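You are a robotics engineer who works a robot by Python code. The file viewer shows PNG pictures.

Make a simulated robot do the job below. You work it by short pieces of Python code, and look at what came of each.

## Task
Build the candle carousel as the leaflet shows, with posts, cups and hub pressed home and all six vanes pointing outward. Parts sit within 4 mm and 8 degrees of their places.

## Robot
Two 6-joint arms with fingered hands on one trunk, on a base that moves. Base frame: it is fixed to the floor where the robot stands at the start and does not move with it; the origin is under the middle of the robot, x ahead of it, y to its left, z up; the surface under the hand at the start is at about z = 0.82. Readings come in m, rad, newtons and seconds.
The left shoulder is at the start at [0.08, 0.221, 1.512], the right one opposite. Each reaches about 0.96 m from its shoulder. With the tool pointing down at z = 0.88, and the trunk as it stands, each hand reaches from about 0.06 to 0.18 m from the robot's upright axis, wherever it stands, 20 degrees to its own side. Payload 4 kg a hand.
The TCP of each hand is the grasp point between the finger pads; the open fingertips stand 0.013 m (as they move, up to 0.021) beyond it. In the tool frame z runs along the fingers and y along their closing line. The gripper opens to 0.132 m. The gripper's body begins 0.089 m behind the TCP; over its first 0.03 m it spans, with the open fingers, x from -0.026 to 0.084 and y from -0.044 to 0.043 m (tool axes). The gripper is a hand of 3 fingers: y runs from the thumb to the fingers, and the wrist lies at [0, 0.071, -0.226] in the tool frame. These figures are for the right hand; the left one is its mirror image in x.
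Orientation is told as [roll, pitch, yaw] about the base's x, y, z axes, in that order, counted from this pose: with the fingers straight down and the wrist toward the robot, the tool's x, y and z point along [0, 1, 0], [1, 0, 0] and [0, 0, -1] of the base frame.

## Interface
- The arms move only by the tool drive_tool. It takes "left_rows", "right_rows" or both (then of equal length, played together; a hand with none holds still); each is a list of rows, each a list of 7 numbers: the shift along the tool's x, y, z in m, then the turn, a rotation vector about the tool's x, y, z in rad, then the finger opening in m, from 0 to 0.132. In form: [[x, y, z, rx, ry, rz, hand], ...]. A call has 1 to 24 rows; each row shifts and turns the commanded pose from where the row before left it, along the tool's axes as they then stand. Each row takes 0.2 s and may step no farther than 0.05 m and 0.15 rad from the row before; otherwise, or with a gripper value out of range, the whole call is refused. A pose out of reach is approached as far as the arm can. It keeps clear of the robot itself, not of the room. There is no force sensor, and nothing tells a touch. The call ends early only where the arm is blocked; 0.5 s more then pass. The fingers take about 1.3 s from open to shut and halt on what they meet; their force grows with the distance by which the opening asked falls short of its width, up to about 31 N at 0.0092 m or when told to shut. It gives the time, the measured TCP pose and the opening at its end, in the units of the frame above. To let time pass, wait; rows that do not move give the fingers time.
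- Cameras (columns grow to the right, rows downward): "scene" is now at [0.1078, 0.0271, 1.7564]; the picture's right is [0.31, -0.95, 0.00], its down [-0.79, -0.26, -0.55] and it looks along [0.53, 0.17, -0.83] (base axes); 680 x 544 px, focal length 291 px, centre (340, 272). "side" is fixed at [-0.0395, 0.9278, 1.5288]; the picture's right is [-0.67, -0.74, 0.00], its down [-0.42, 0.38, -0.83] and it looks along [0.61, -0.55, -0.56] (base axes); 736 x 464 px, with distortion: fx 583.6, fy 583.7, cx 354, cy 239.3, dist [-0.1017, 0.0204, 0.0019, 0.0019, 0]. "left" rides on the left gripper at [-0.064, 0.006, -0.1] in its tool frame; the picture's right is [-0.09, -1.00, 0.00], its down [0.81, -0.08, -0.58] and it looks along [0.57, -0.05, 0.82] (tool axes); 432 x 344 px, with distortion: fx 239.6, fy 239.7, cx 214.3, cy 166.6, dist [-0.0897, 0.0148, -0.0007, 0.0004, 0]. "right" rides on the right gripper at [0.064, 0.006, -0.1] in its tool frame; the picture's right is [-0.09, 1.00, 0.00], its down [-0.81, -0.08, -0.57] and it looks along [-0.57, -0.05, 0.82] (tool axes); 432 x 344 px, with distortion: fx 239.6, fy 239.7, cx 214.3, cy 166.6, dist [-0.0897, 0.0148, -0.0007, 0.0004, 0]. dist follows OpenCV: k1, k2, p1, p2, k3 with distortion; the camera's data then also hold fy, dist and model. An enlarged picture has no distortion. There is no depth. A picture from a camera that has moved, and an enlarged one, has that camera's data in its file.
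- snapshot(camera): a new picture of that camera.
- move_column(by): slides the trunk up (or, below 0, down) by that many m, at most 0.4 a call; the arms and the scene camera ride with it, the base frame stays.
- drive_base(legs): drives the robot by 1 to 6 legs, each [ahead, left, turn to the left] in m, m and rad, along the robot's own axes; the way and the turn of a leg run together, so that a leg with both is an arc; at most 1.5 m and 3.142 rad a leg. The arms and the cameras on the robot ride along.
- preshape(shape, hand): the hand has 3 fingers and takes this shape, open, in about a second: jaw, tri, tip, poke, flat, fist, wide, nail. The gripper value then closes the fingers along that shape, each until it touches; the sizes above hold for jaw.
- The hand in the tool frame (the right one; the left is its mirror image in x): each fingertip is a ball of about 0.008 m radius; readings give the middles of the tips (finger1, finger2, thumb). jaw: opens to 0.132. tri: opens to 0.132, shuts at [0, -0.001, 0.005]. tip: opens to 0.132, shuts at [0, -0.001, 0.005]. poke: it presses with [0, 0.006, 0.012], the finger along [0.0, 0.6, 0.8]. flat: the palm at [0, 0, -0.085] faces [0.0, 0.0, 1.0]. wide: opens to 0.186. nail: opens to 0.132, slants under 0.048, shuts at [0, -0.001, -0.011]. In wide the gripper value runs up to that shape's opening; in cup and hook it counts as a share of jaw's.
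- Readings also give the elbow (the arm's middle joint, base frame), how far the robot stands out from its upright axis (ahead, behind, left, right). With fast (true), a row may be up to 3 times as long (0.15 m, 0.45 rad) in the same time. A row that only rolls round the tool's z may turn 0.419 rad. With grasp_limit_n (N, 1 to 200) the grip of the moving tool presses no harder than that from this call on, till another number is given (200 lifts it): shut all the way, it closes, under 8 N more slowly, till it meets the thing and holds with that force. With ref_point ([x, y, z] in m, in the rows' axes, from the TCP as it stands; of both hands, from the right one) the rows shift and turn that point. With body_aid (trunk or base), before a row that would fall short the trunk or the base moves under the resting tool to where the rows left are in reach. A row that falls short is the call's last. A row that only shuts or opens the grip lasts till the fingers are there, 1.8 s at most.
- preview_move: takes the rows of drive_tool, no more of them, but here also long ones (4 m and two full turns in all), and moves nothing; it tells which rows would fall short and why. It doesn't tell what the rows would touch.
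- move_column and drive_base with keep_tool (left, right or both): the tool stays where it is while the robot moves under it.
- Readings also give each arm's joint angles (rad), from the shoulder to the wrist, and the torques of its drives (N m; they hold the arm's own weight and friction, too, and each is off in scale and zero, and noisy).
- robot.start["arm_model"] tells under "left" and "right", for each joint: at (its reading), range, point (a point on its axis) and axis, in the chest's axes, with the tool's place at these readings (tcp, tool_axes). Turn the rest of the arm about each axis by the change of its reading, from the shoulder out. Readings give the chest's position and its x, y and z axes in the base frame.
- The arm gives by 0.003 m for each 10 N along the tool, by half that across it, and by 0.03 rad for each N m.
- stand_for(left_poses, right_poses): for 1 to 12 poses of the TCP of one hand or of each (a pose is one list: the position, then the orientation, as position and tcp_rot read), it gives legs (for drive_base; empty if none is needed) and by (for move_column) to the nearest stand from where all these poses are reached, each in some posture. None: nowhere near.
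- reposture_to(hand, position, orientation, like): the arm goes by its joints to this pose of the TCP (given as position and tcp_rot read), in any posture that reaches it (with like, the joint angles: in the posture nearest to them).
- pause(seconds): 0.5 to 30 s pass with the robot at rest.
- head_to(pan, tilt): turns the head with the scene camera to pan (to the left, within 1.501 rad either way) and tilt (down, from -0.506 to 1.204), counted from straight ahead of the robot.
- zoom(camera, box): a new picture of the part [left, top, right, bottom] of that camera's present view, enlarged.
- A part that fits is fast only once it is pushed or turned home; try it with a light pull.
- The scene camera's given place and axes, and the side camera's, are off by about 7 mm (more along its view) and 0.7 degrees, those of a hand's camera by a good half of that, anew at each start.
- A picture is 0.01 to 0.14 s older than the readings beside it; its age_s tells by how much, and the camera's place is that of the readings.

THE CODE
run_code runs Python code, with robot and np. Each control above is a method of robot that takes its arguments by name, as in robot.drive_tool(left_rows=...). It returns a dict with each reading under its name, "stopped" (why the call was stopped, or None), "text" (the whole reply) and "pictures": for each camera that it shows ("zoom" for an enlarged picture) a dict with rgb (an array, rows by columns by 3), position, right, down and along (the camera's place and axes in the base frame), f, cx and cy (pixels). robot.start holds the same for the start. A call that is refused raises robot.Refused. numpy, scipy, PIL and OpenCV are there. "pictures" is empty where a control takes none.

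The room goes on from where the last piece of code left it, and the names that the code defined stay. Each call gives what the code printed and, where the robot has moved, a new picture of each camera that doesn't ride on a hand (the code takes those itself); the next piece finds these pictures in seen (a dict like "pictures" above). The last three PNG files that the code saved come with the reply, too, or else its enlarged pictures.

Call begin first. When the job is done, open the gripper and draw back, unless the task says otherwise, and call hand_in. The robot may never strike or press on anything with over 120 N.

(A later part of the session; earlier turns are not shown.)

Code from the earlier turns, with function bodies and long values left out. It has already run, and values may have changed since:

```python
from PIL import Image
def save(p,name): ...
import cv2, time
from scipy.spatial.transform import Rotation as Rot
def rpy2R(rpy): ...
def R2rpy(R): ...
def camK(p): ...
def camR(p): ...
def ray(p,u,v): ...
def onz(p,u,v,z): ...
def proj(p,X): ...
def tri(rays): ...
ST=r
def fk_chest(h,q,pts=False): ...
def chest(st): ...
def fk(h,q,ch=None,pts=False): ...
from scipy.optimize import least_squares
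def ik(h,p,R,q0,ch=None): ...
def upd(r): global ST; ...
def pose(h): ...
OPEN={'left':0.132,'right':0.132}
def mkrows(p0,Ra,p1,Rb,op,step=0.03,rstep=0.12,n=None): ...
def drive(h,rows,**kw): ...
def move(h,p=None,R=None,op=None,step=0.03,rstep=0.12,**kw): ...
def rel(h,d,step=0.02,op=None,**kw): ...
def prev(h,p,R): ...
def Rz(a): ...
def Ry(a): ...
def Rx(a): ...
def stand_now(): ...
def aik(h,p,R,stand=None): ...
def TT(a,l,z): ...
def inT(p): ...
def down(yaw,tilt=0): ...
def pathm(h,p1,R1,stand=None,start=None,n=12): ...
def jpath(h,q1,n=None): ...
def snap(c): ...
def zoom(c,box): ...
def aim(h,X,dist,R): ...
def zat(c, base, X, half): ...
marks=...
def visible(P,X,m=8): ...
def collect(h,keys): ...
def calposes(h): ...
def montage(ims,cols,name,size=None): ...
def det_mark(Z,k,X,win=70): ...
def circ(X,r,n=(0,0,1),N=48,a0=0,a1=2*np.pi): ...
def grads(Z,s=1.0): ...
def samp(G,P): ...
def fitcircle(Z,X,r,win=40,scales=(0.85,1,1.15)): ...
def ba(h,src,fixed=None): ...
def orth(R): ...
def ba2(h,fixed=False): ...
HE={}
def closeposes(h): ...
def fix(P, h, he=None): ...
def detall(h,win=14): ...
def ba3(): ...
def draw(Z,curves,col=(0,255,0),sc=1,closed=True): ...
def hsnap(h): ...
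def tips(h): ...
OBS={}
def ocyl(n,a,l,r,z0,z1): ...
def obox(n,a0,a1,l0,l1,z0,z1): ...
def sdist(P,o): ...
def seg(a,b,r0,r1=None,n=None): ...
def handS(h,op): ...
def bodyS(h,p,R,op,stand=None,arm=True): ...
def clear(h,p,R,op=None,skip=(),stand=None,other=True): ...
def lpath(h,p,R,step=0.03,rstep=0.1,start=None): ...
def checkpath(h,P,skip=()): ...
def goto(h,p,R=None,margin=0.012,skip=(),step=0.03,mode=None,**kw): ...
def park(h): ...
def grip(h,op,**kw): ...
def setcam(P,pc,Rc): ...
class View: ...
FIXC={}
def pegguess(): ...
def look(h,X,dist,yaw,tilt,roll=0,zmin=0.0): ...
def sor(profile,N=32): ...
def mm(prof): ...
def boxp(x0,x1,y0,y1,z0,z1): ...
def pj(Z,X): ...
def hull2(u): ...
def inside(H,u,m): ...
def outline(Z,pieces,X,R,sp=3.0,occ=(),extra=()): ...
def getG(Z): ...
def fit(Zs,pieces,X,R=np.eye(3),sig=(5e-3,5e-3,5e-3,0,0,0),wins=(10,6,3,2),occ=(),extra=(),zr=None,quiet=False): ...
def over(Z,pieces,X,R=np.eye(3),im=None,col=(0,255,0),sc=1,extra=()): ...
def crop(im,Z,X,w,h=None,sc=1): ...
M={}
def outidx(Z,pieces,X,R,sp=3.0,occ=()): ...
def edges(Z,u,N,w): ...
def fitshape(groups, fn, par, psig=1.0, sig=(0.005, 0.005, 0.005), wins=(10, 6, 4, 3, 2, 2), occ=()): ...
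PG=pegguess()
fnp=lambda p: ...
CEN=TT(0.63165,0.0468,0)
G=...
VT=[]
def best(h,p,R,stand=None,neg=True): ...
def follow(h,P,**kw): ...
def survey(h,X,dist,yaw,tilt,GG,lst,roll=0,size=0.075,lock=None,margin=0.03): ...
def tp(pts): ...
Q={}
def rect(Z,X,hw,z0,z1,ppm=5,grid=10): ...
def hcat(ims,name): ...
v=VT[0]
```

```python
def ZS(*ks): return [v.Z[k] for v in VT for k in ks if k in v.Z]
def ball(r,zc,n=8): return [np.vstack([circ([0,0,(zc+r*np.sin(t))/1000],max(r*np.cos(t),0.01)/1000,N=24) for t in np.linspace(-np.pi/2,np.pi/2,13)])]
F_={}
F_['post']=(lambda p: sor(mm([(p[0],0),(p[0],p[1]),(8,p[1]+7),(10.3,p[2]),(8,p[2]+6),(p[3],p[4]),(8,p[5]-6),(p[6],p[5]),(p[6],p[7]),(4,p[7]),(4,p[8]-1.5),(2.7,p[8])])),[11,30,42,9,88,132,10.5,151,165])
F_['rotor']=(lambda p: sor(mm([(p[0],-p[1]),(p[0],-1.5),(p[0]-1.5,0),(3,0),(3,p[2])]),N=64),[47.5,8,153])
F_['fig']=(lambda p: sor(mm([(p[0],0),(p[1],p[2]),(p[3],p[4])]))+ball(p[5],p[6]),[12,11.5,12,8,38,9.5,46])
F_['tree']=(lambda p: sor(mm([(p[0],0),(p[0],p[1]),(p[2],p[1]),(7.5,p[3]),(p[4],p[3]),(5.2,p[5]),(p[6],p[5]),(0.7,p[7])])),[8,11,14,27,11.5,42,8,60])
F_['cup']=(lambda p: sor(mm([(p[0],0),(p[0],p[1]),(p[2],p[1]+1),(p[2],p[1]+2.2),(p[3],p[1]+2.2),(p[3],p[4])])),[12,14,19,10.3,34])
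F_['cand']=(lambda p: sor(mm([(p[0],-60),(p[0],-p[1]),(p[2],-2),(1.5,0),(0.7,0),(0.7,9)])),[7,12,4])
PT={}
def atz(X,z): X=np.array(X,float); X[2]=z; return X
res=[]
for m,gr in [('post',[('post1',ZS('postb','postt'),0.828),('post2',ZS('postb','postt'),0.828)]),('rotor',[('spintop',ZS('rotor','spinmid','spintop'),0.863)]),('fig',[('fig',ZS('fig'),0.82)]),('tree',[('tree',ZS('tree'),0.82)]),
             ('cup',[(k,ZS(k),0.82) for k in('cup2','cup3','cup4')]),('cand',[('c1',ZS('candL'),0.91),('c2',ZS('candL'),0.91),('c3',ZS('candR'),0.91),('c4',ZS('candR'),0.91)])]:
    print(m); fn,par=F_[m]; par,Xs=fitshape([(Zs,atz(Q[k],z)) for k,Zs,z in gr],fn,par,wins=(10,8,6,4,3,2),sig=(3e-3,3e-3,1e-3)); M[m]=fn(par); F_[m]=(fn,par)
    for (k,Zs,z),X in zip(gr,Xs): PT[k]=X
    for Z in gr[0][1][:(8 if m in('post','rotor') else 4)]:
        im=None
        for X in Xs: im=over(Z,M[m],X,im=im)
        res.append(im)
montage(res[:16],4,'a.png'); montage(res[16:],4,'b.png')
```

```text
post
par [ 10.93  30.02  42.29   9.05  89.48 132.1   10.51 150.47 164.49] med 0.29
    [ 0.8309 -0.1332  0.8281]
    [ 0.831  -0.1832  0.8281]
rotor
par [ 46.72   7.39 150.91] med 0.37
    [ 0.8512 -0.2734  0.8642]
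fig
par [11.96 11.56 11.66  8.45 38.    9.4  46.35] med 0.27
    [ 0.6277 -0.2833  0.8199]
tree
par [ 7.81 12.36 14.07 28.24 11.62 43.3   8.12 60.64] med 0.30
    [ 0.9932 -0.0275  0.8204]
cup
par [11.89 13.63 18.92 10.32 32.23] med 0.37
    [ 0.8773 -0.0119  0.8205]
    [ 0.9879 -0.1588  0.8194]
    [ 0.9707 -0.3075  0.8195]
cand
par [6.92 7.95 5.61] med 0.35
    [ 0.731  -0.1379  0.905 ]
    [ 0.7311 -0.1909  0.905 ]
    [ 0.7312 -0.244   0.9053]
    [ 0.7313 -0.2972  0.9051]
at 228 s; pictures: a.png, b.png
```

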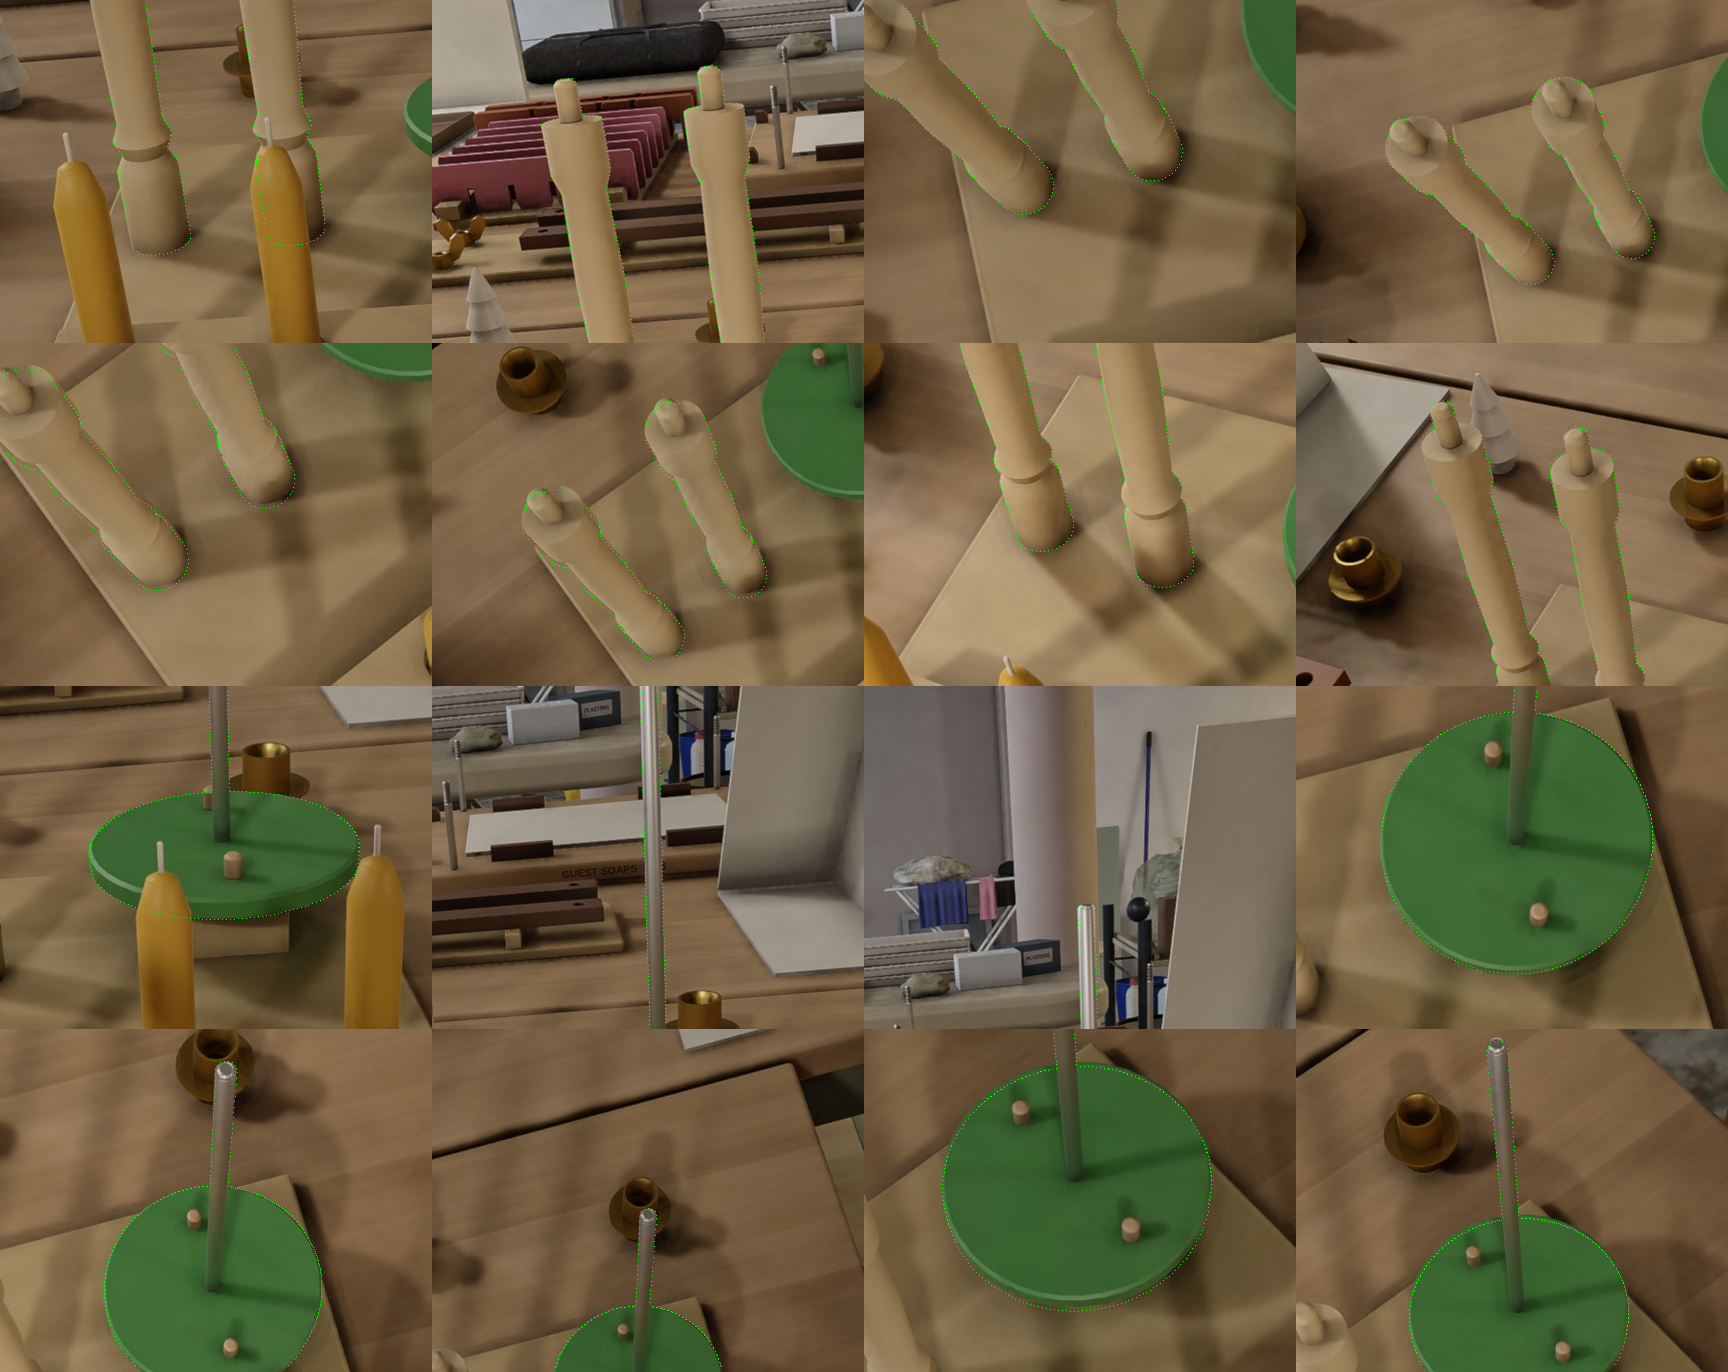

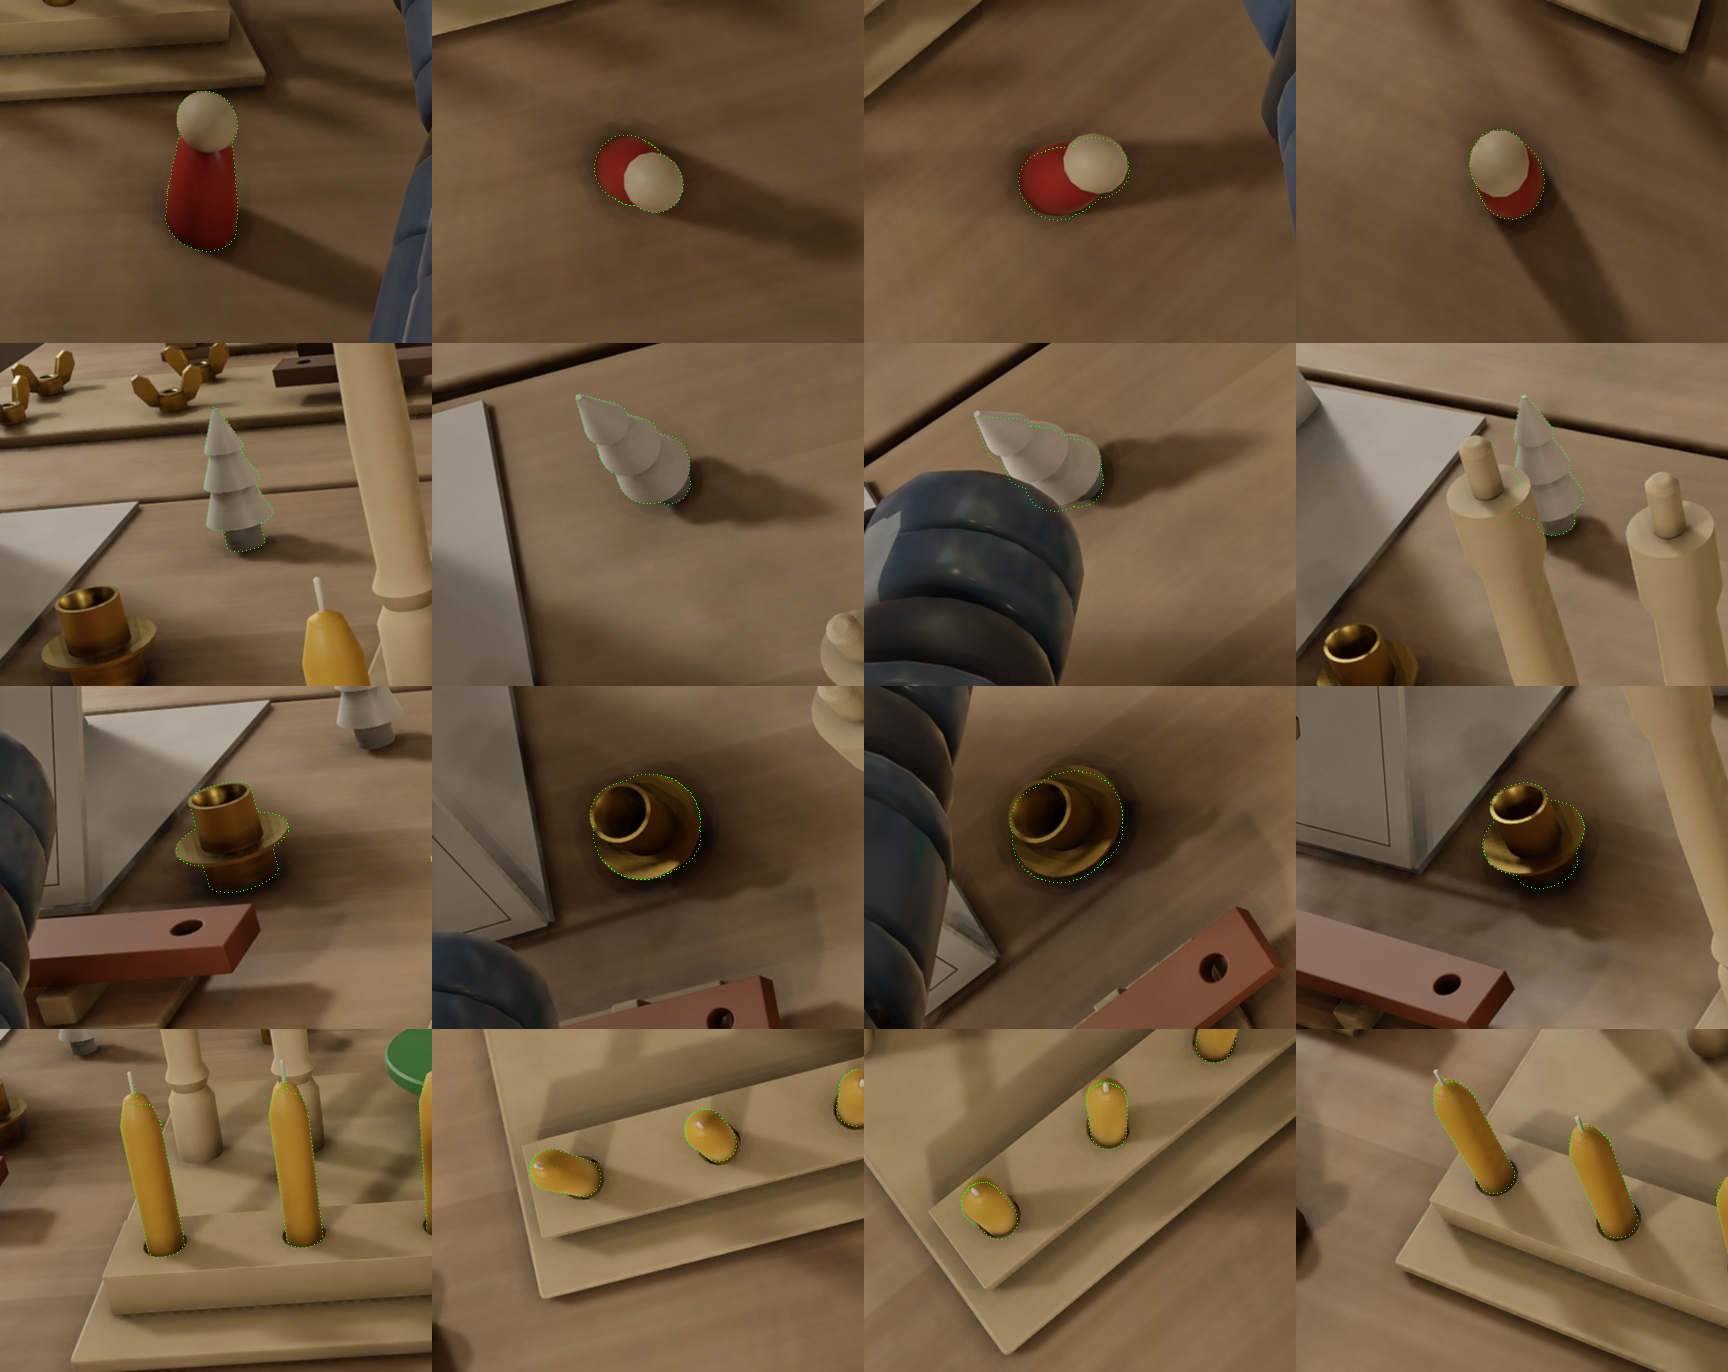

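```python
M['cand']=F_['cand'][0]([7,12,4])
for k in('c1','c2','c3','c4'): PT[k][2]=0.910
def fitcam(items,P,wins=(10,6,4,3,2),sig=(0.0005,0.001),occ=()):
    # items: (Z,pieces,X); returns refined camera pose
    p0=np.array(P['position']);Rc=camR(P); x=np.zeros(6); I=np.eye(3)
    for Z,_,_ in items: getG(Z)
    for w in wins:
        ob=[]; pc=p0+x[:3]; R=Rc@Rot.from_rotvec(x[3:]).as_matrix()
        for Z,pcs,X in items:
            Zc=setcam(Z,pc,R); a,b,t,N=outidx(Zc,pcs,X,I,occ=occ)
            if len(a)==0: continue
            V=np.vstack(pcs); W=V[a]*(1-t)+V[b]*t+X; ok,e,wt=edges(Zc,pj(Zc,W),N,w); ob.append((Z,W[ok],N[ok],e,wt*min(1,np.sqrt(60/max(ok.sum(),1)))))
        def f(x):
            pc=p0+x[:3]; R=Rc@Rot.from_rotvec(x[3:]).as_matrix()
            return np.r_[np.concatenate([((pj(setcam(Z,pc,R),W)-e)*N).sum(1)*wt for Z,W,N,e,wt in ob])/max(0.7,w/3),x[:3]/sig[0],x[3:]/sig[1]]
        o=least_squares(f,x,loss='cauchy',x_scale=1e-3); x=o.x
    return p0+x[:3],Rc@Rot.from_rotvec(x[3:]).as_matrix(),x*1000,np.median(abs(o.fun))*0.7
D=snap('side')
pts=[(PG['bush'],(401,255.8)),(PT['fig']+[0,0,0.046],(462.5,185)),(marks['s1'],(350.3,288.3)),(marks['s3'],(454.3,287.5)),(PT['cup4']+[0,0,0.032],(343,155)),(PT['post1']+[0,0,0.164],(356.3,141)),(marks['h1'],(308,260)),(marks['h3'],(345.5,224.5))]
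p0=np.array(D['position']);Rc=orth(camR(D))
o=least_squares(lambda x:np.r_[np.concatenate([proj(setcam(D,p0+Rc@x[:3],Rc@Rot.from_rotvec(x[3:]).as_matrix()),X)[0]-u for X,u in pts]),x[:3]/0.01,x[3:]/0.012],np.zeros(6),loss='soft_l1',x_scale=1e-3)
print(o.x,o.fun.round(1)); FIXC['side']=(o.x[:3],Rot.from_rotvec(o.x[3:]).as_matrix())
v=View('side')
items=[(v.z(PG[k],61),M[k[0]],PG[k]) for k in PG]+[(v.z(PT[k]+[0,0,dz],61),M[m],PT[k]) for k,m,dz in [('fig','fig',0.03),('cup2','cup',0.015),('cup3','cup',0.015),('cup4','cup',0.015),('post1','post',0.13),('post1','post',0.03),('spintop','rotor',0.0)]]
pc,R,x,med=fitcam(items,v.P,sig=(0.01,0.01)); print(x,med)
FIXC['side']=(Rc.T@(pc-p0),Rc.T@R); print(FIXC['side'][0])
montage([crop(over(setcam(Z,pc,R),pcs,X),setcam(Z,pc,R),X+[0,0,0.015*(i>6)+0.11*(i==11)],260) for i,(Z,pcs,X) in enumerate(items)],7,'a.png')
```

```text
[-0.0009 -0.0051 -0.0057 -0.0006 -0.0004  0.0019] [ 0.1  0.2  0.3  0.1 -0.5 -0.3  0.9 -0.5 -0.3  0.1  0.6  0.7 -0.9  0.2 -0.2 -0.4 -0.1 -0.5 -0.6 -0.1 -0.   0.2]
[ 3.0397 -2.8758 -6.8421  2.1494  1.3383  0.5927] 0.23722762502637987
[-0.0007 -0.0019  0.0016]
at 228 s; pictures: a.png
```

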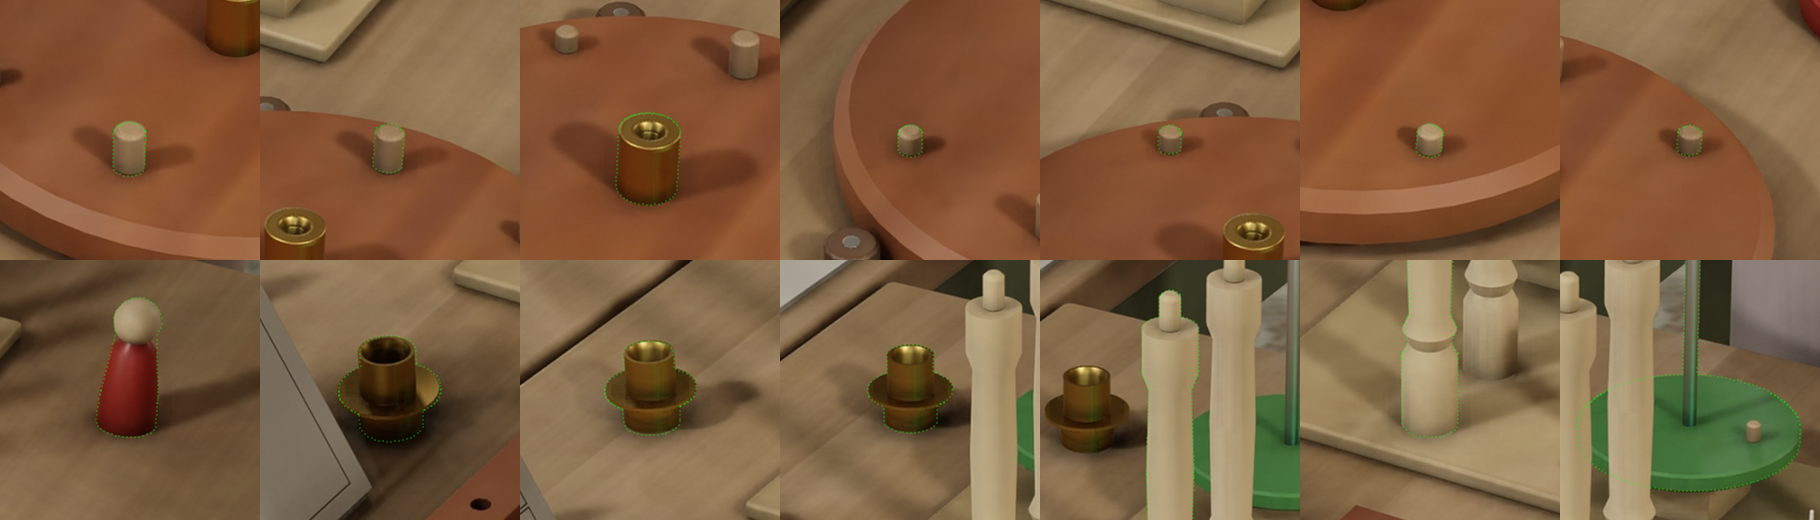

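```python
for k in ['candles','posts','rotor','spindle','fig','tree','base']: OBS.pop(k)
def part_obs(n,X,prof):
    for k in [k for k in OBS if k.startswith(n+'#')]: OBS.pop(k)
    if X is None: return
    a,l,z=inT(X)
    for i,(r,z0,z1) in enumerate(prof): ocyl(f'{n}#{i}',a,l,r/1000,z+z0/1000,z+z1/1000)
PROF={'post':[(11,0,151),(4,151,165)],'rotor':[(47,-8,0),(3,0,152)],'fig':[(12,0,25),(9.6,25,56)],'tree':[(14,0,28),(11.6,28,43),(8,43,61)],'cup':[(19,0,17),(10.4,17,33)],'cand':[(7,-80,0),(1,0,9)]}
PT['rotor']=PT.pop('spintop'); PT['cup1']=TT(0.787,0.208,0.82)
KIND={k:('post' if k.startswith('post') else 'cup' if k.startswith('cup') else 'cand' if k[0]=='c' else k) for k in PT}
for k in PT: part_obs(k,PT[k],PROF[KIND[k]])
ocyl('base',0.6316,0.0469,0.108,0.82,0.844); ocyl('bush',0.6316,0.0469,0.01,0.82,0.867)
for k in PG:
    if k!='bush': a,l,z=inT(PG[k]); ocyl('peg'+k,a,l,0.005,0.84,z)
obox('tray',0.70,0.90,-0.33,-0.105,0.82,0.828); obox('rack',0.713,0.749,-0.32,-0.115,0.82,0.847)
def horiz(h,yaw,tilt=90): 
    s=1 if h=='right' else -1; return down(s*yaw,s*tilt)
def tcp_for(X,R,off): return np.array(X)-R@np.array(off)
x,y,hd,_=stand_now()
for sz in (1.5,1.42,1.35,1.28):
    st=(x,y,hd,sz); print(sz)
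    for yaw in (-100,-90,-80,-70,-60,-45):
        R=horiz('right',yaw); o=[]
        for X in (atz(PT['rotor'],0.985),atz(PT['rotor'],1.04),atz(CEN,1.04),atz(CEN,0.995)):
            p=tcp_for(X,R,[0,0,0.005]); o.append((round(float(best('right',p,R,st)[0]),2),clear('right',p,R,0.035,skip=('rotor#1',),stand=st,other=False)[0]))
        print('  ',yaw,o)
```

```text
1.5
   -100 [(0.93, (0.0085, 'post2#0')), (1.12, (0.041, 'post2#1')), (0.21, (0.1482, 'table')), (0.5, (0.1062, 'table'))]
   -90 [(0.92, (0.0191, 'post2#0')), (1.01, (0.0474, 'post2#1')), (0.26, (0.1456, 'table')), (0.02, (0.1029, 'table'))]
   -80 [(0.74, (0.0251, 'c4#1')), (0.76, (0.0557, 'post2#1')), (0.75, (0.1317, 'hub')), (0.45, (0.098, 'table'))]
   -70 [(0.48, (0.0277, 'c4#1')), (0.54, (0.0625, 'post2#1')), (0.75, (0.1093, 'hub')), (0.68, (0.0722, 'hub'))]
   -60 [(-9.0, (0.0219, 'pillar')), (0.34, (0.0219, 'pillar')), (0.61, (0.0937, 'hub')), (0.56, (0.0512, 'hub'))]
   -45 [(-9.0, (-0.0381, 'pillar')), (-9.0, (-0.0381, 'pillar')), (0.46, (0.088, 'hub')), (0.43, (0.043, 'hub'))]
1.42
   -100 [(1.18, (0.0085, 'post2#0')), (0.57, (0.041, 'post2#1')), (0.13, (0.1482, 'table')), (-0.06, (0.1062, 'table'))]
   -90 [(1.01, (0.0191, 'post2#0')), (1.01, (0.0474, 'post2#1')), (0.62, (0.1456, 'table')), (0.31, (0.1029, 'table'))]
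   -80 [(0.77, (0.0251, 'c4#1')), (0.77, (0.0557, 'post2#1')), (0.6, (0.1317, 'hub')), (0.74, (0.098, 'table'))]
   -70 [(0.54, (0.0277, 'c4#1')), (0.54, (0.0625, 'post2#1')), (0.6, (0.1093, 'hub')), (0.74, (0.0722, 'hub'))]
   -60 [(0.34, (0.0219, 'pillar')), (0.34, (0.0219, 'pillar')), (0.63, (0.0937, 'hub')), (0.63, (0.0512, 'hub'))]
   -45 [(-9.0, (-0.0381, 'pillar')), (0.07, (-0.0381, 'pillar')), (0.47, (0.088, 'hub')), (0.47, (0.043, 'hub'))]
1.35
   -100 [(0.57, (0.0085, 'post2#0')), (0.81, (0.041, 'post2#1')), (0.49, (0.1482, 'table')), (0.31, (0.1062, 'table'))]
   -90 [(1.01, (0.0191, 'post2#0')), (0.87, (0.0474, 'post2#1')), (0.43, (0.1456, 'table')), (0.55, (0.1029, 'table'))]
   -80 [(0.77, (0.0251, 'c4#1')), (0.76, (0.0557, 'post2#1')), (0.4, (0.1317, 'hub')), (0.52, (0.098, 'table'))]
   -70 [(0.54, (0.0277, 'c4#1')), (0.54, (0.0625, 'post2#1')), (0.4, (0.1093, 'hub')), (0.52, (0.0722, 'hub'))]
   -60 [(0.34, (0.0219, 'pillar')), (0.34, (0.0219, 'pillar')), (0.43, (0.0937, 'hub')), (0.55, (0.0512, 'hub'))]
   -45 [(0.06, (-0.0381, 'pillar')), (0.06, (-0.0381, 'pillar')), (0.46, (0.088, 'hub')), (0.47, (0.043, 'hub'))]
1.28
   -100 [(0.77, (0.0085, 'post2#0')), (0.66, (0.041, 'post2#1')), (0.34, (0.1482, 'table')), (0.43, (0.1062, 'table'))]
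   -90 [(0.84, (0.0191, 'post2#0')), (0.72, (0.0474, 'post2#1')), (0.27, (0.1456, 'table')), (0.37, (0.1029, 'table'))]
   -80 [(0.76, (0.0251, 'c4#1')), (0.74, (0.0557, 'post2#1')), (0.24, (0.1317, 'hub')), (0.34, (0.098, 'table'))]
   -70 [(0.54, (0.0277, 'c4#1')), (0.54, (0.0625, 'post2#1')), (0.24, (0.1093, 'hub')), (0.34, (0.0722, 'hub'))]
   -60 [(0.34, (0.0219, 'pillar')), (0.34, (0.0219, 'pillar')), (0.27, (0.0937, 'hub')), (0.37, (0.0512, 'hub'))]
   -45 [(0.06, (-0.0381, 'pillar')), (0.07, (-0.0381, 'pillar')), (0.38, (0.088, 'hub')), (0.45, (0.043, 'hub'))]
at 228 s; pictures: none, as the robot has not moved
```

```python
QSTOW=np.array([1.15,-0.05,0,1.35,0.0,-1.0,1.6])
p,R=fk('left',QSTOW); print(inT(p),inT(R[:,2]),clear('left',p,R),best('left',p,R))
P=jpath('left',QSTOW); print(checkpath('left',P)); print(np.array([inT(x[0]) for x in P])[::4])
```

```text
[0.2826 0.6229 0.8493] [-0.5     0.4544 -0.7373] [(0.1266, 'table'), (0.2157, 'vanes'), (0.312, 'otherarm')] (np.float64(0.5605502319378695), array([ 1.1546, -0.0658,  0.    ,  1.3792,  0.0064, -1.011 ,  1.5921]))
((0.1129, 'table'), np.float64(0.268), np.float64(0.05), 0.311)
[[0.6824 0.303  1.2543]
 [0.6682 0.4184 1.1714]
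 [0.6099 0.5204 1.0832]
 [0.5164 0.5937 0.9966]
 [0.4026 0.6287 0.917 ]
 [0.2857 0.6228 0.8474]]
at 228 s; pictures: none, as the robot has not moved
```

```python
follow('left',jpath('left',QSTOW))
def column(sz,keep=None):
    by=sz-ST['chest position'][2]
    if abs(by)<0.004: return
    x,y,hd,s0=stand_now()
    for h in ['left','right']:
        p,R=pose(h)
        for t in np.linspace(0,1,6):
            st=(x,y,hd,s0+by*t)
            if keep in (h,'both'):
                m=best(h,p,R,st)[0]; c=clear(h,p,R,stand=st,other=False)[0]
                if m<0.02: raise Exception(f'column: {h} margin {m}')
            else:
                c=clear(h,p+[0,0,by*t],R,stand=st,other=False)[0]
                if c[0]<0.015: raise Exception(f'column: {h} {c}')
    return upd(robot.move_column(by=float(by),**({'keep_tool':keep} if keep else {})))
Rg=horiz('right',-80)
goto('right',TT(0.68,-0.28,1.19),horiz('right',-85,70))
column(1.42)
grip('right',0.04)
Xg=atz(PT['rotor'],0.985)
goto('right',tcp_for(Xg,Rg,[0,0,0.06]),Rg)
v=View('right'); Z=v.z(Xg,110); Z2=v.z(PT['rotor'],70)
X,_=fit([Z,Z2]+ZS('rotor','spinmid'),M['rotor'],PT['rotor'],sig=(2e-3,2e-3,1e-3,0.01,0.01,0))
montage([draw(v.P,[[Xg]]),over(Z,M['rotor'],PT['rotor']),over(Z2,M['rotor'],PT['rotor'])],3,'a.png'); print(ST['text'])
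```

```text
fit [ 0.851  -0.2734  0.8645] axis [-0.      0.0019  1.    ] n [189, 477, 302, 196, 440, 362, 258, 286, 434, 344] med px 0.37
time_s: 240.1
left_position: [0.0699, 0.6817, 0.7027]
left_tcp_rot: [-0.386, -0.653, -2.965]
left_opening: 0.1314
left_shape: jaw
left_fingertips: [[-0.0121, 0.0745, 0.0056], [0.0116, 0.0743, 0.0049], [-0.0002, -0.0749, 0.0045]]
left_joint angles: [1.15, -0.049, 0.0, 1.344, 0.0, -0.99, 1.6]
left_joint torques: [0.78, 8.98, 1.81, 4.88, -0.2, 0.55, -0.74]
left_elbow: [0.1203, 0.2933, 1.0441]
right_position: [0.8429, -0.0173, 0.9852]
right_tcp_rot: [1.577, -0.001, -1.08]
right_opening: 0.0408
right_shape: jaw
right_fingertips: [[0.0121, 0.0286, 0.0055], [-0.0123, 0.0276, 0.0051], [0.0003, -0.029, 0.0038]]
right_joint angles: [0.426, 0.108, 0.0, 1.377, 1.6, -1.292, -0.096]
right_joint torques: [0.85, 10.24, 0.63, 7.97, 0.76, -0.31, -0.28]
right_elbow: [0.3405, -0.1516, 1.0535]
right joints allow a turn about the tool's z of: [1.571, -3.84]
trunk travel left (down, up): [-0.673, 0.167]
robot x, y, heading: [0.116, 0.0395, 0.325]
stands out: [0.691, 0.29, 0.656, 0.449]
chest position: [0.1183, 0.0415, 1.4198]
chest axes: [[0.9478, 0.3189, -0.0017], [-0.3189, 0.9478, -0.0002], [0.0015, 0.0007, 1.0]]
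head pan, tilt: [0.002, 1.052]
at 240 s; pictures: scene, side, a.png
```

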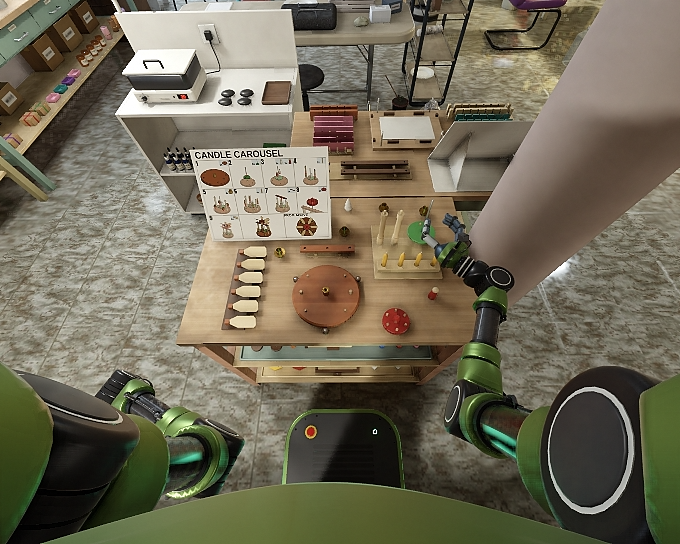

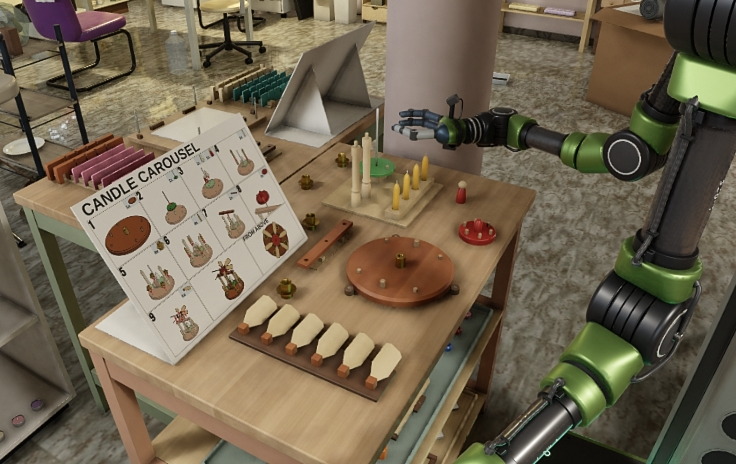

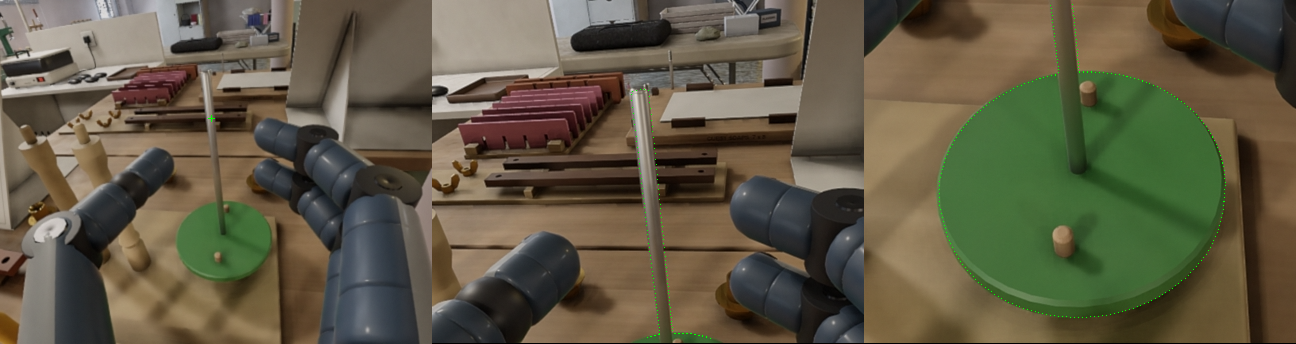

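```python
def fpose(h):
    P=snap(h); cN,CN,c,C=HE[h]; R1=orth(camR(P))@CN.T; t1=np.array(P['position'])-R1@cN; t,R=pose(h)
    return 0.5*(t+t1),orth(R+R1)
def settle(h,p,R,tol=0.0007,n=2):
    for i in range(n+1):
        t,Rm=fpose(h); e=np.array(p)-t; w=Rot.from_matrix(R@Rm.T).magnitude()
        if (np.linalg.norm(e)<tol and w<0.005) or i==n: break
        drive(h,mkrows(t,Rm,p,R,OPEN[h],0.01))
    print('  settle err mm',inT(e*1000).round(2),'rot',round(w,4)); return t,Rm
def both(X,size=0.05,cams=('right','side')):
    out=[]
    for c in cams:
        v=View(c); d=np.linalg.norm(X-v.P['position']); out.append(v.z(X,float(np.clip(size*v.P['f']/d,v.P['rgb'].shape[1]/12,150))))
    return out
pg=tcp_for(Xg,Rg,[0,-0.0003,0.005])
goto('right',pg,Rg,skip=('rotor#1',),step=0.012); settle('right',pg,Rg)
grip('right',0.016); A=both(Xg)
print(grip('right',0.0,grasp_limit_n=6),ST['right_fingertips']); upd(robot.pause(seconds=0.7)); print(ST['right_opening'],ST['right_fingertips']); B=both(Xg)
hcat([over(Z,M['rotor'],PT['rotor']) for Z in (A[0],B[0],B[1])],'a.png')
```

```text
settle err mm [ 0.16 -0.19  0.09] rot 0.0085
0.0 [[0.0121, 0.0046, 0.0055], [-0.0124, 0.0039, 0.0052], [0.0004, -0.0052, 0.0026]]
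0.0 [[0.0119, 0.0031, 0.0044], [-0.012, 0.0038, 0.0053], [0.0004, -0.0052, 0.0026]]
at 246 s; pictures: scene, side, a.png
```

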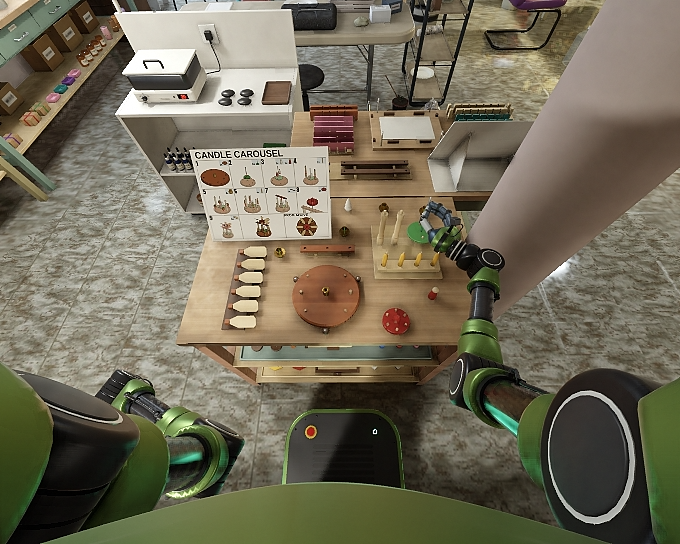

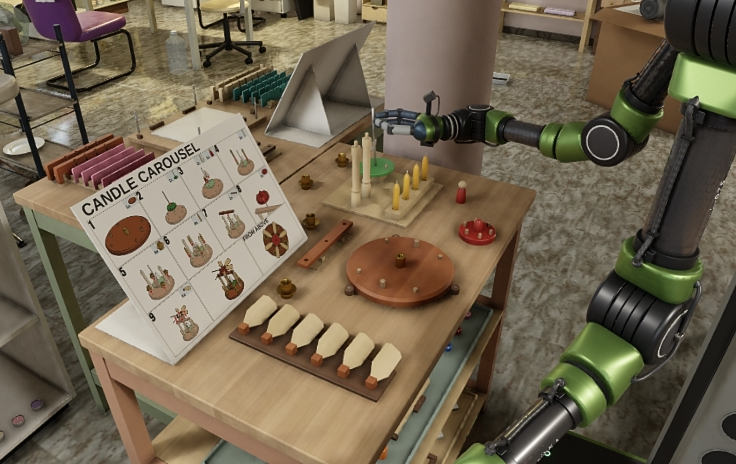

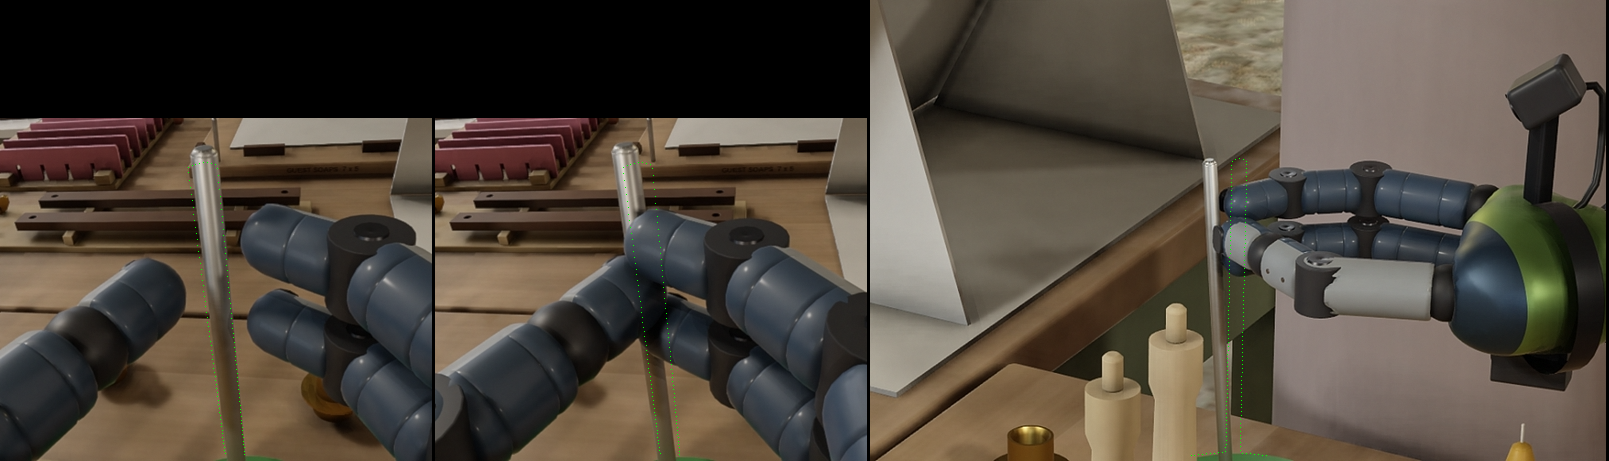

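```python
A=both(Xg,0.025)
sc=View('scene'); Zs=sc.z(Xg,57)
grip('right',0.02); upd(robot.pause(seconds=0.5)); B=both(Xg,0.03)
hcat([A[0]['rgb'],A[1]['rgb'],Zs['rgb']],'a.png'); hcat([over(Z,M['rotor'],PT['rotor']) for Z in B],'b.png'); print(ST['right_fingertips'],ST['right_opening'])
```

```text
[[0.012, 0.0175, 0.0053], [-0.0126, 0.0177, 0.0058], [0.0002, -0.0189, 0.0041]] 0.0192
at 248 s; pictures: scene, side, a.png, b.png
```

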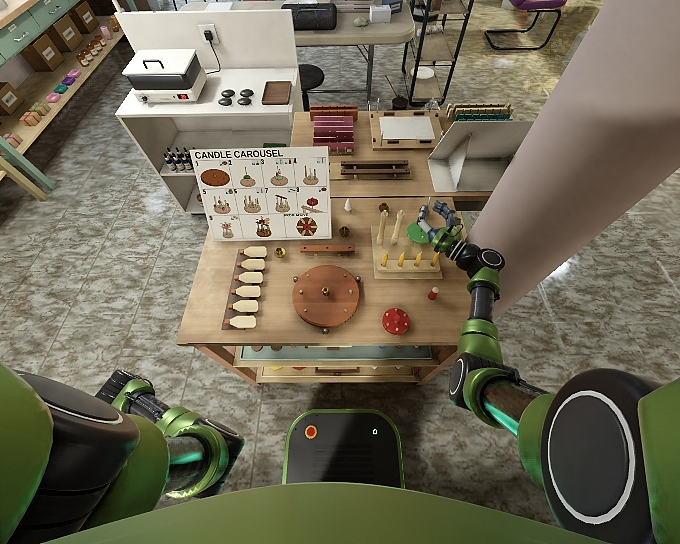

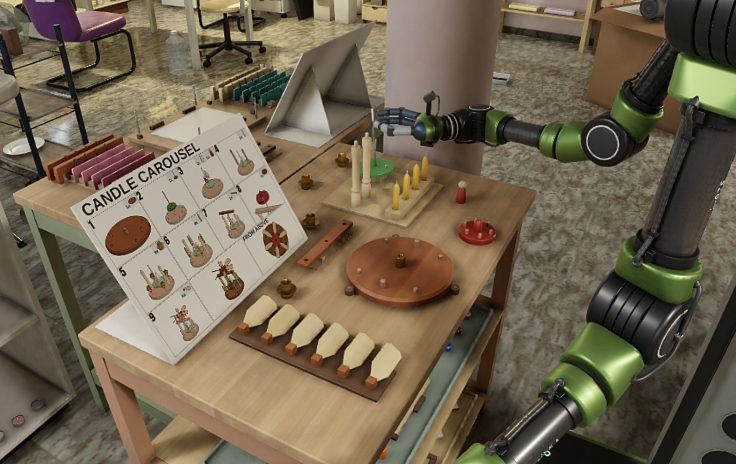

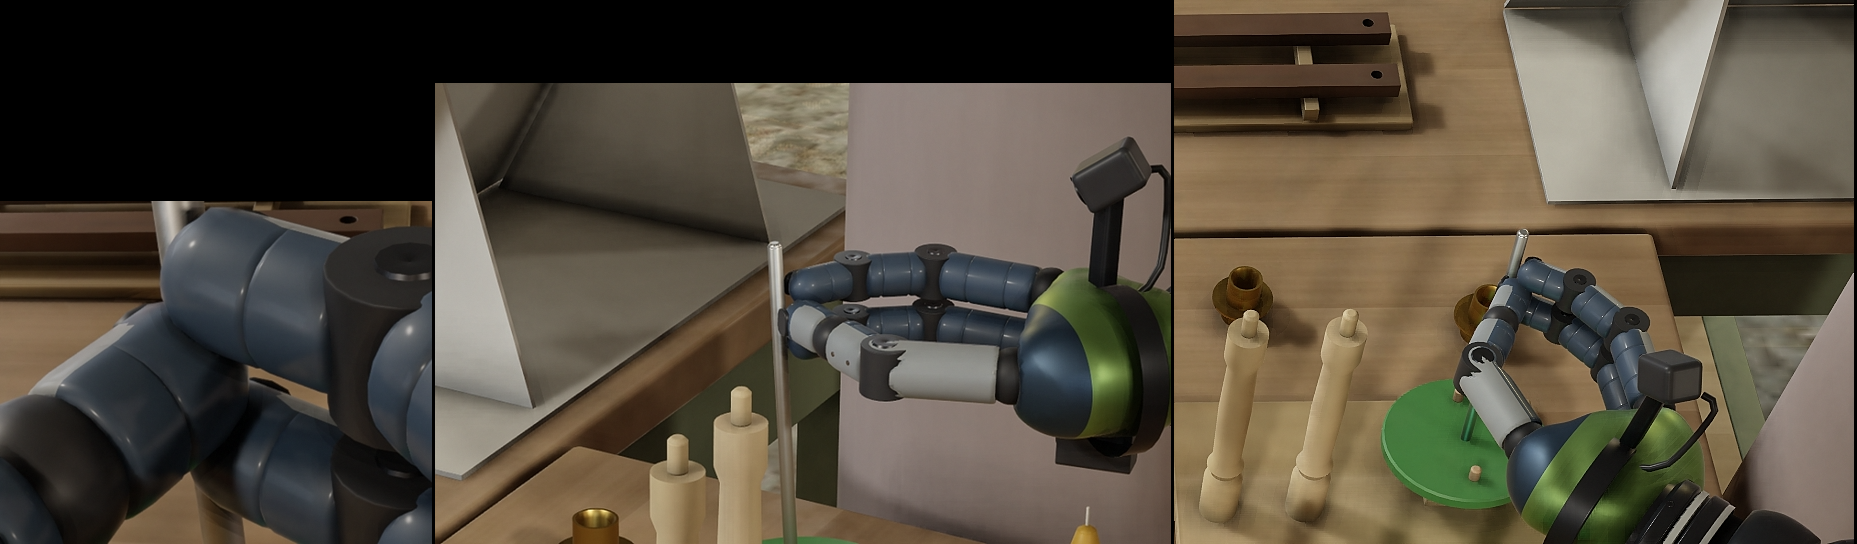

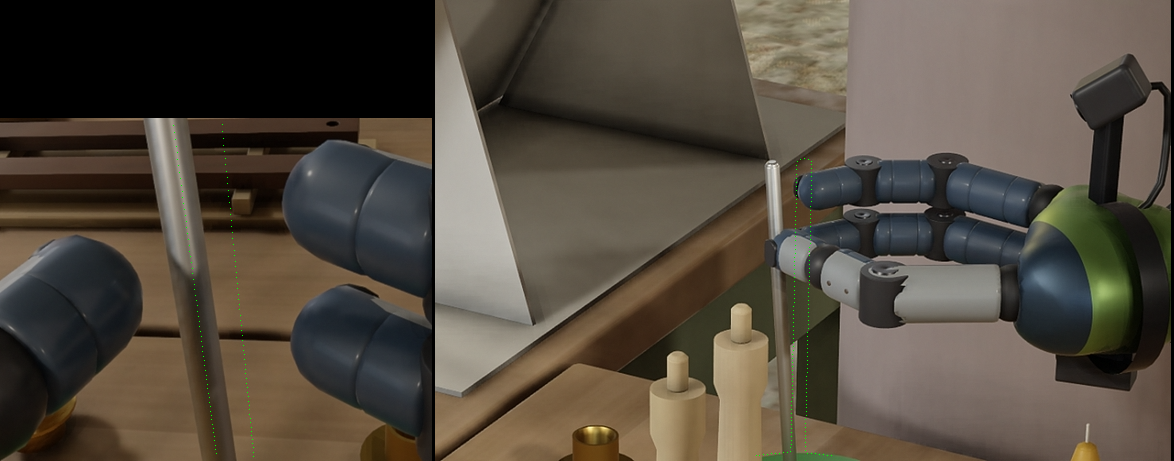

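```python
def fingers_occ(h,grow=0.001):
    t,R=pose(h); S=handS(h,max(ST[h+'_opening'],0)); out=[]
    d=np.array([[np.cos(a)*np.cos(b),np.sin(a)*np.cos(b),np.sin(b)] for a in np.linspace(0,6.283,10,endpoint=False) for b in np.linspace(-1.3,1.3,5)])
    return [(s[:3]+d*(s[3]+grow)*1.05)@R.T+t for s in S[::1] if s[2]>-0.125]
def rotor_views(X,cams=('right','side')):
    Zs=[]
    for c in cams:
        v=View(c)
        for dz,size in ((0,0.065),(0.11,0.06)):
            Y=X+[0,0,dz]
            if visible(v.P,Y): Zs.append(v.z(Y,float(np.clip(size*v.P['f']/np.linalg.norm(Y-v.P['position']),v.P['rgb'].shape[1]/12,150))))
    return Zs
Zs=rotor_views(PT['rotor'])
zt=Rg[:,2]; Rin=Rot.from_rotvec(np.cross([0,0,1],zt)*0.07).as_matrix()
X,Rr=fit(Zs,M['rotor'],PT['rotor']+zt*0.0015,Rin,sig=(3e-3,3e-3,2e-3,0.05,0.05,0),wins=(16,12,8,5,3,2))
hcat([over(Z,M['rotor'],X,Rr) for Z in Zs[:2]],'a.png');hcat([over(Z,M['rotor'],X,Rr) for Z in Zs[2:]],'b.png')
```

```text
fit [ 0.8529 -0.2719  0.8646] axis [0.0586 0.0381 0.9976] n [481, 298, 285, 233] med px 0.35
at 248 s; pictures: a.png, b.png
```

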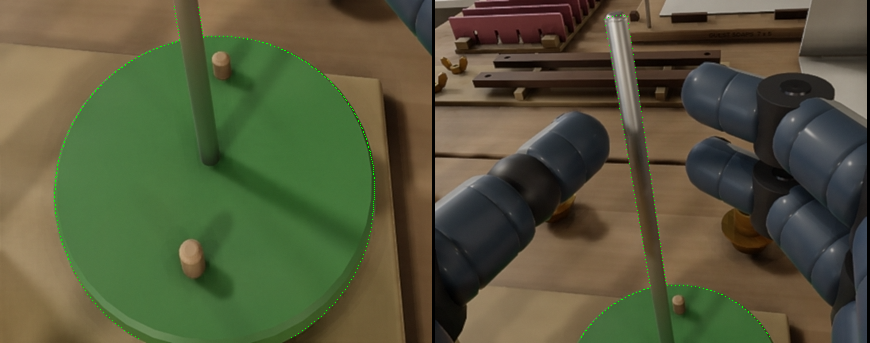

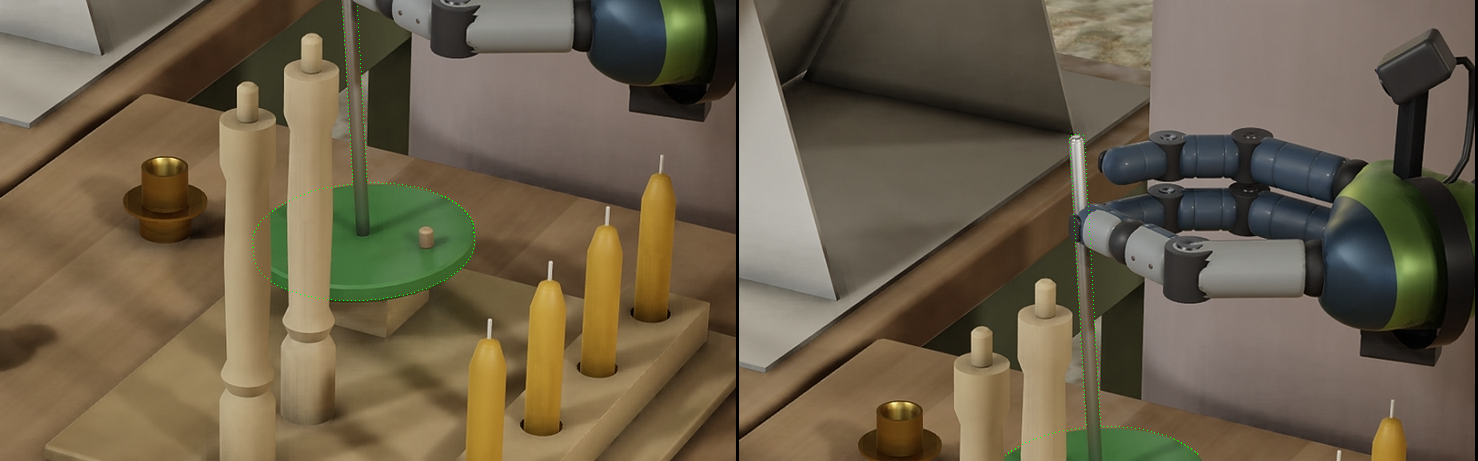

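```python
def align(a,b):
    a=np.array(a,float)/np.linalg.norm(a);b=np.array(b,float)/np.linalg.norm(b); w=np.cross(a,b); s=np.linalg.norm(w)
    return np.eye(3) if s<1e-9 else Rot.from_rotvec(w/s*np.arctan2(s,a@b)).as_matrix()
Rg2=align([0,0,1],Rr[:,2])@Rg; Xg2=X+Rr[:,2]*0.121; pg=tcp_for(Xg2,Rg2,[0,-0.0005,0.001])
goto('right',pg,Rg2,skip=('rotor#1',),step=0.006); settle('right',pg,Rg2)
ims=[]
for op in (0.012,0.008,0.004):
    print(op,grip('right',op,grasp_limit_n=10),ST['right_fingertips']); upd(robot.pause(seconds=0.5)); print('   ',ST['right_opening'],ST['right_fingertips'])
    B=both(Xg2,0.025); ims+=[over(B[0],M['rotor'],X,Rr),crop(over(B[1],M['rotor'],X,Rr),B[1],Xg2,343)]
montage(ims[0::2]+ims[1::2],3,'a.png')
```

```text
settle err mm [-0.98  0.81 -0.96] rot 0.0062
0.012 0.0123 [[0.0127, 0.0143, 0.0055], [-0.012, 0.0138, 0.005], [0.0001, -0.0137, 0.003]]
    0.0106 [[0.012, 0.0134, 0.006], [-0.0122, 0.0142, 0.0056], [-0.0001, -0.0157, 0.004]]
0.008 0.0077 [[0.0126, 0.0108, 0.0056], [-0.0121, 0.011, 0.0047], [-0.0001, -0.0103, 0.0043]]
    0.0065 [[0.0108, 0.0117, 0.0048], [-0.0127, 0.0122, 0.0057], [-0.0002, -0.0135, 0.0049]]
0.004 0.0044 [[0.0126, 0.0098, 0.0048], [-0.0118, 0.0104, 0.0047], [-0.0002, -0.0111, 0.0036]]
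    0.0042 [[0.0126, 0.0098, 0.0048], [-0.0118, 0.0104, 0.0047], [-0.0002, -0.0111, 0.0036]]
at 254 s; pictures: scene, side, a.png
```

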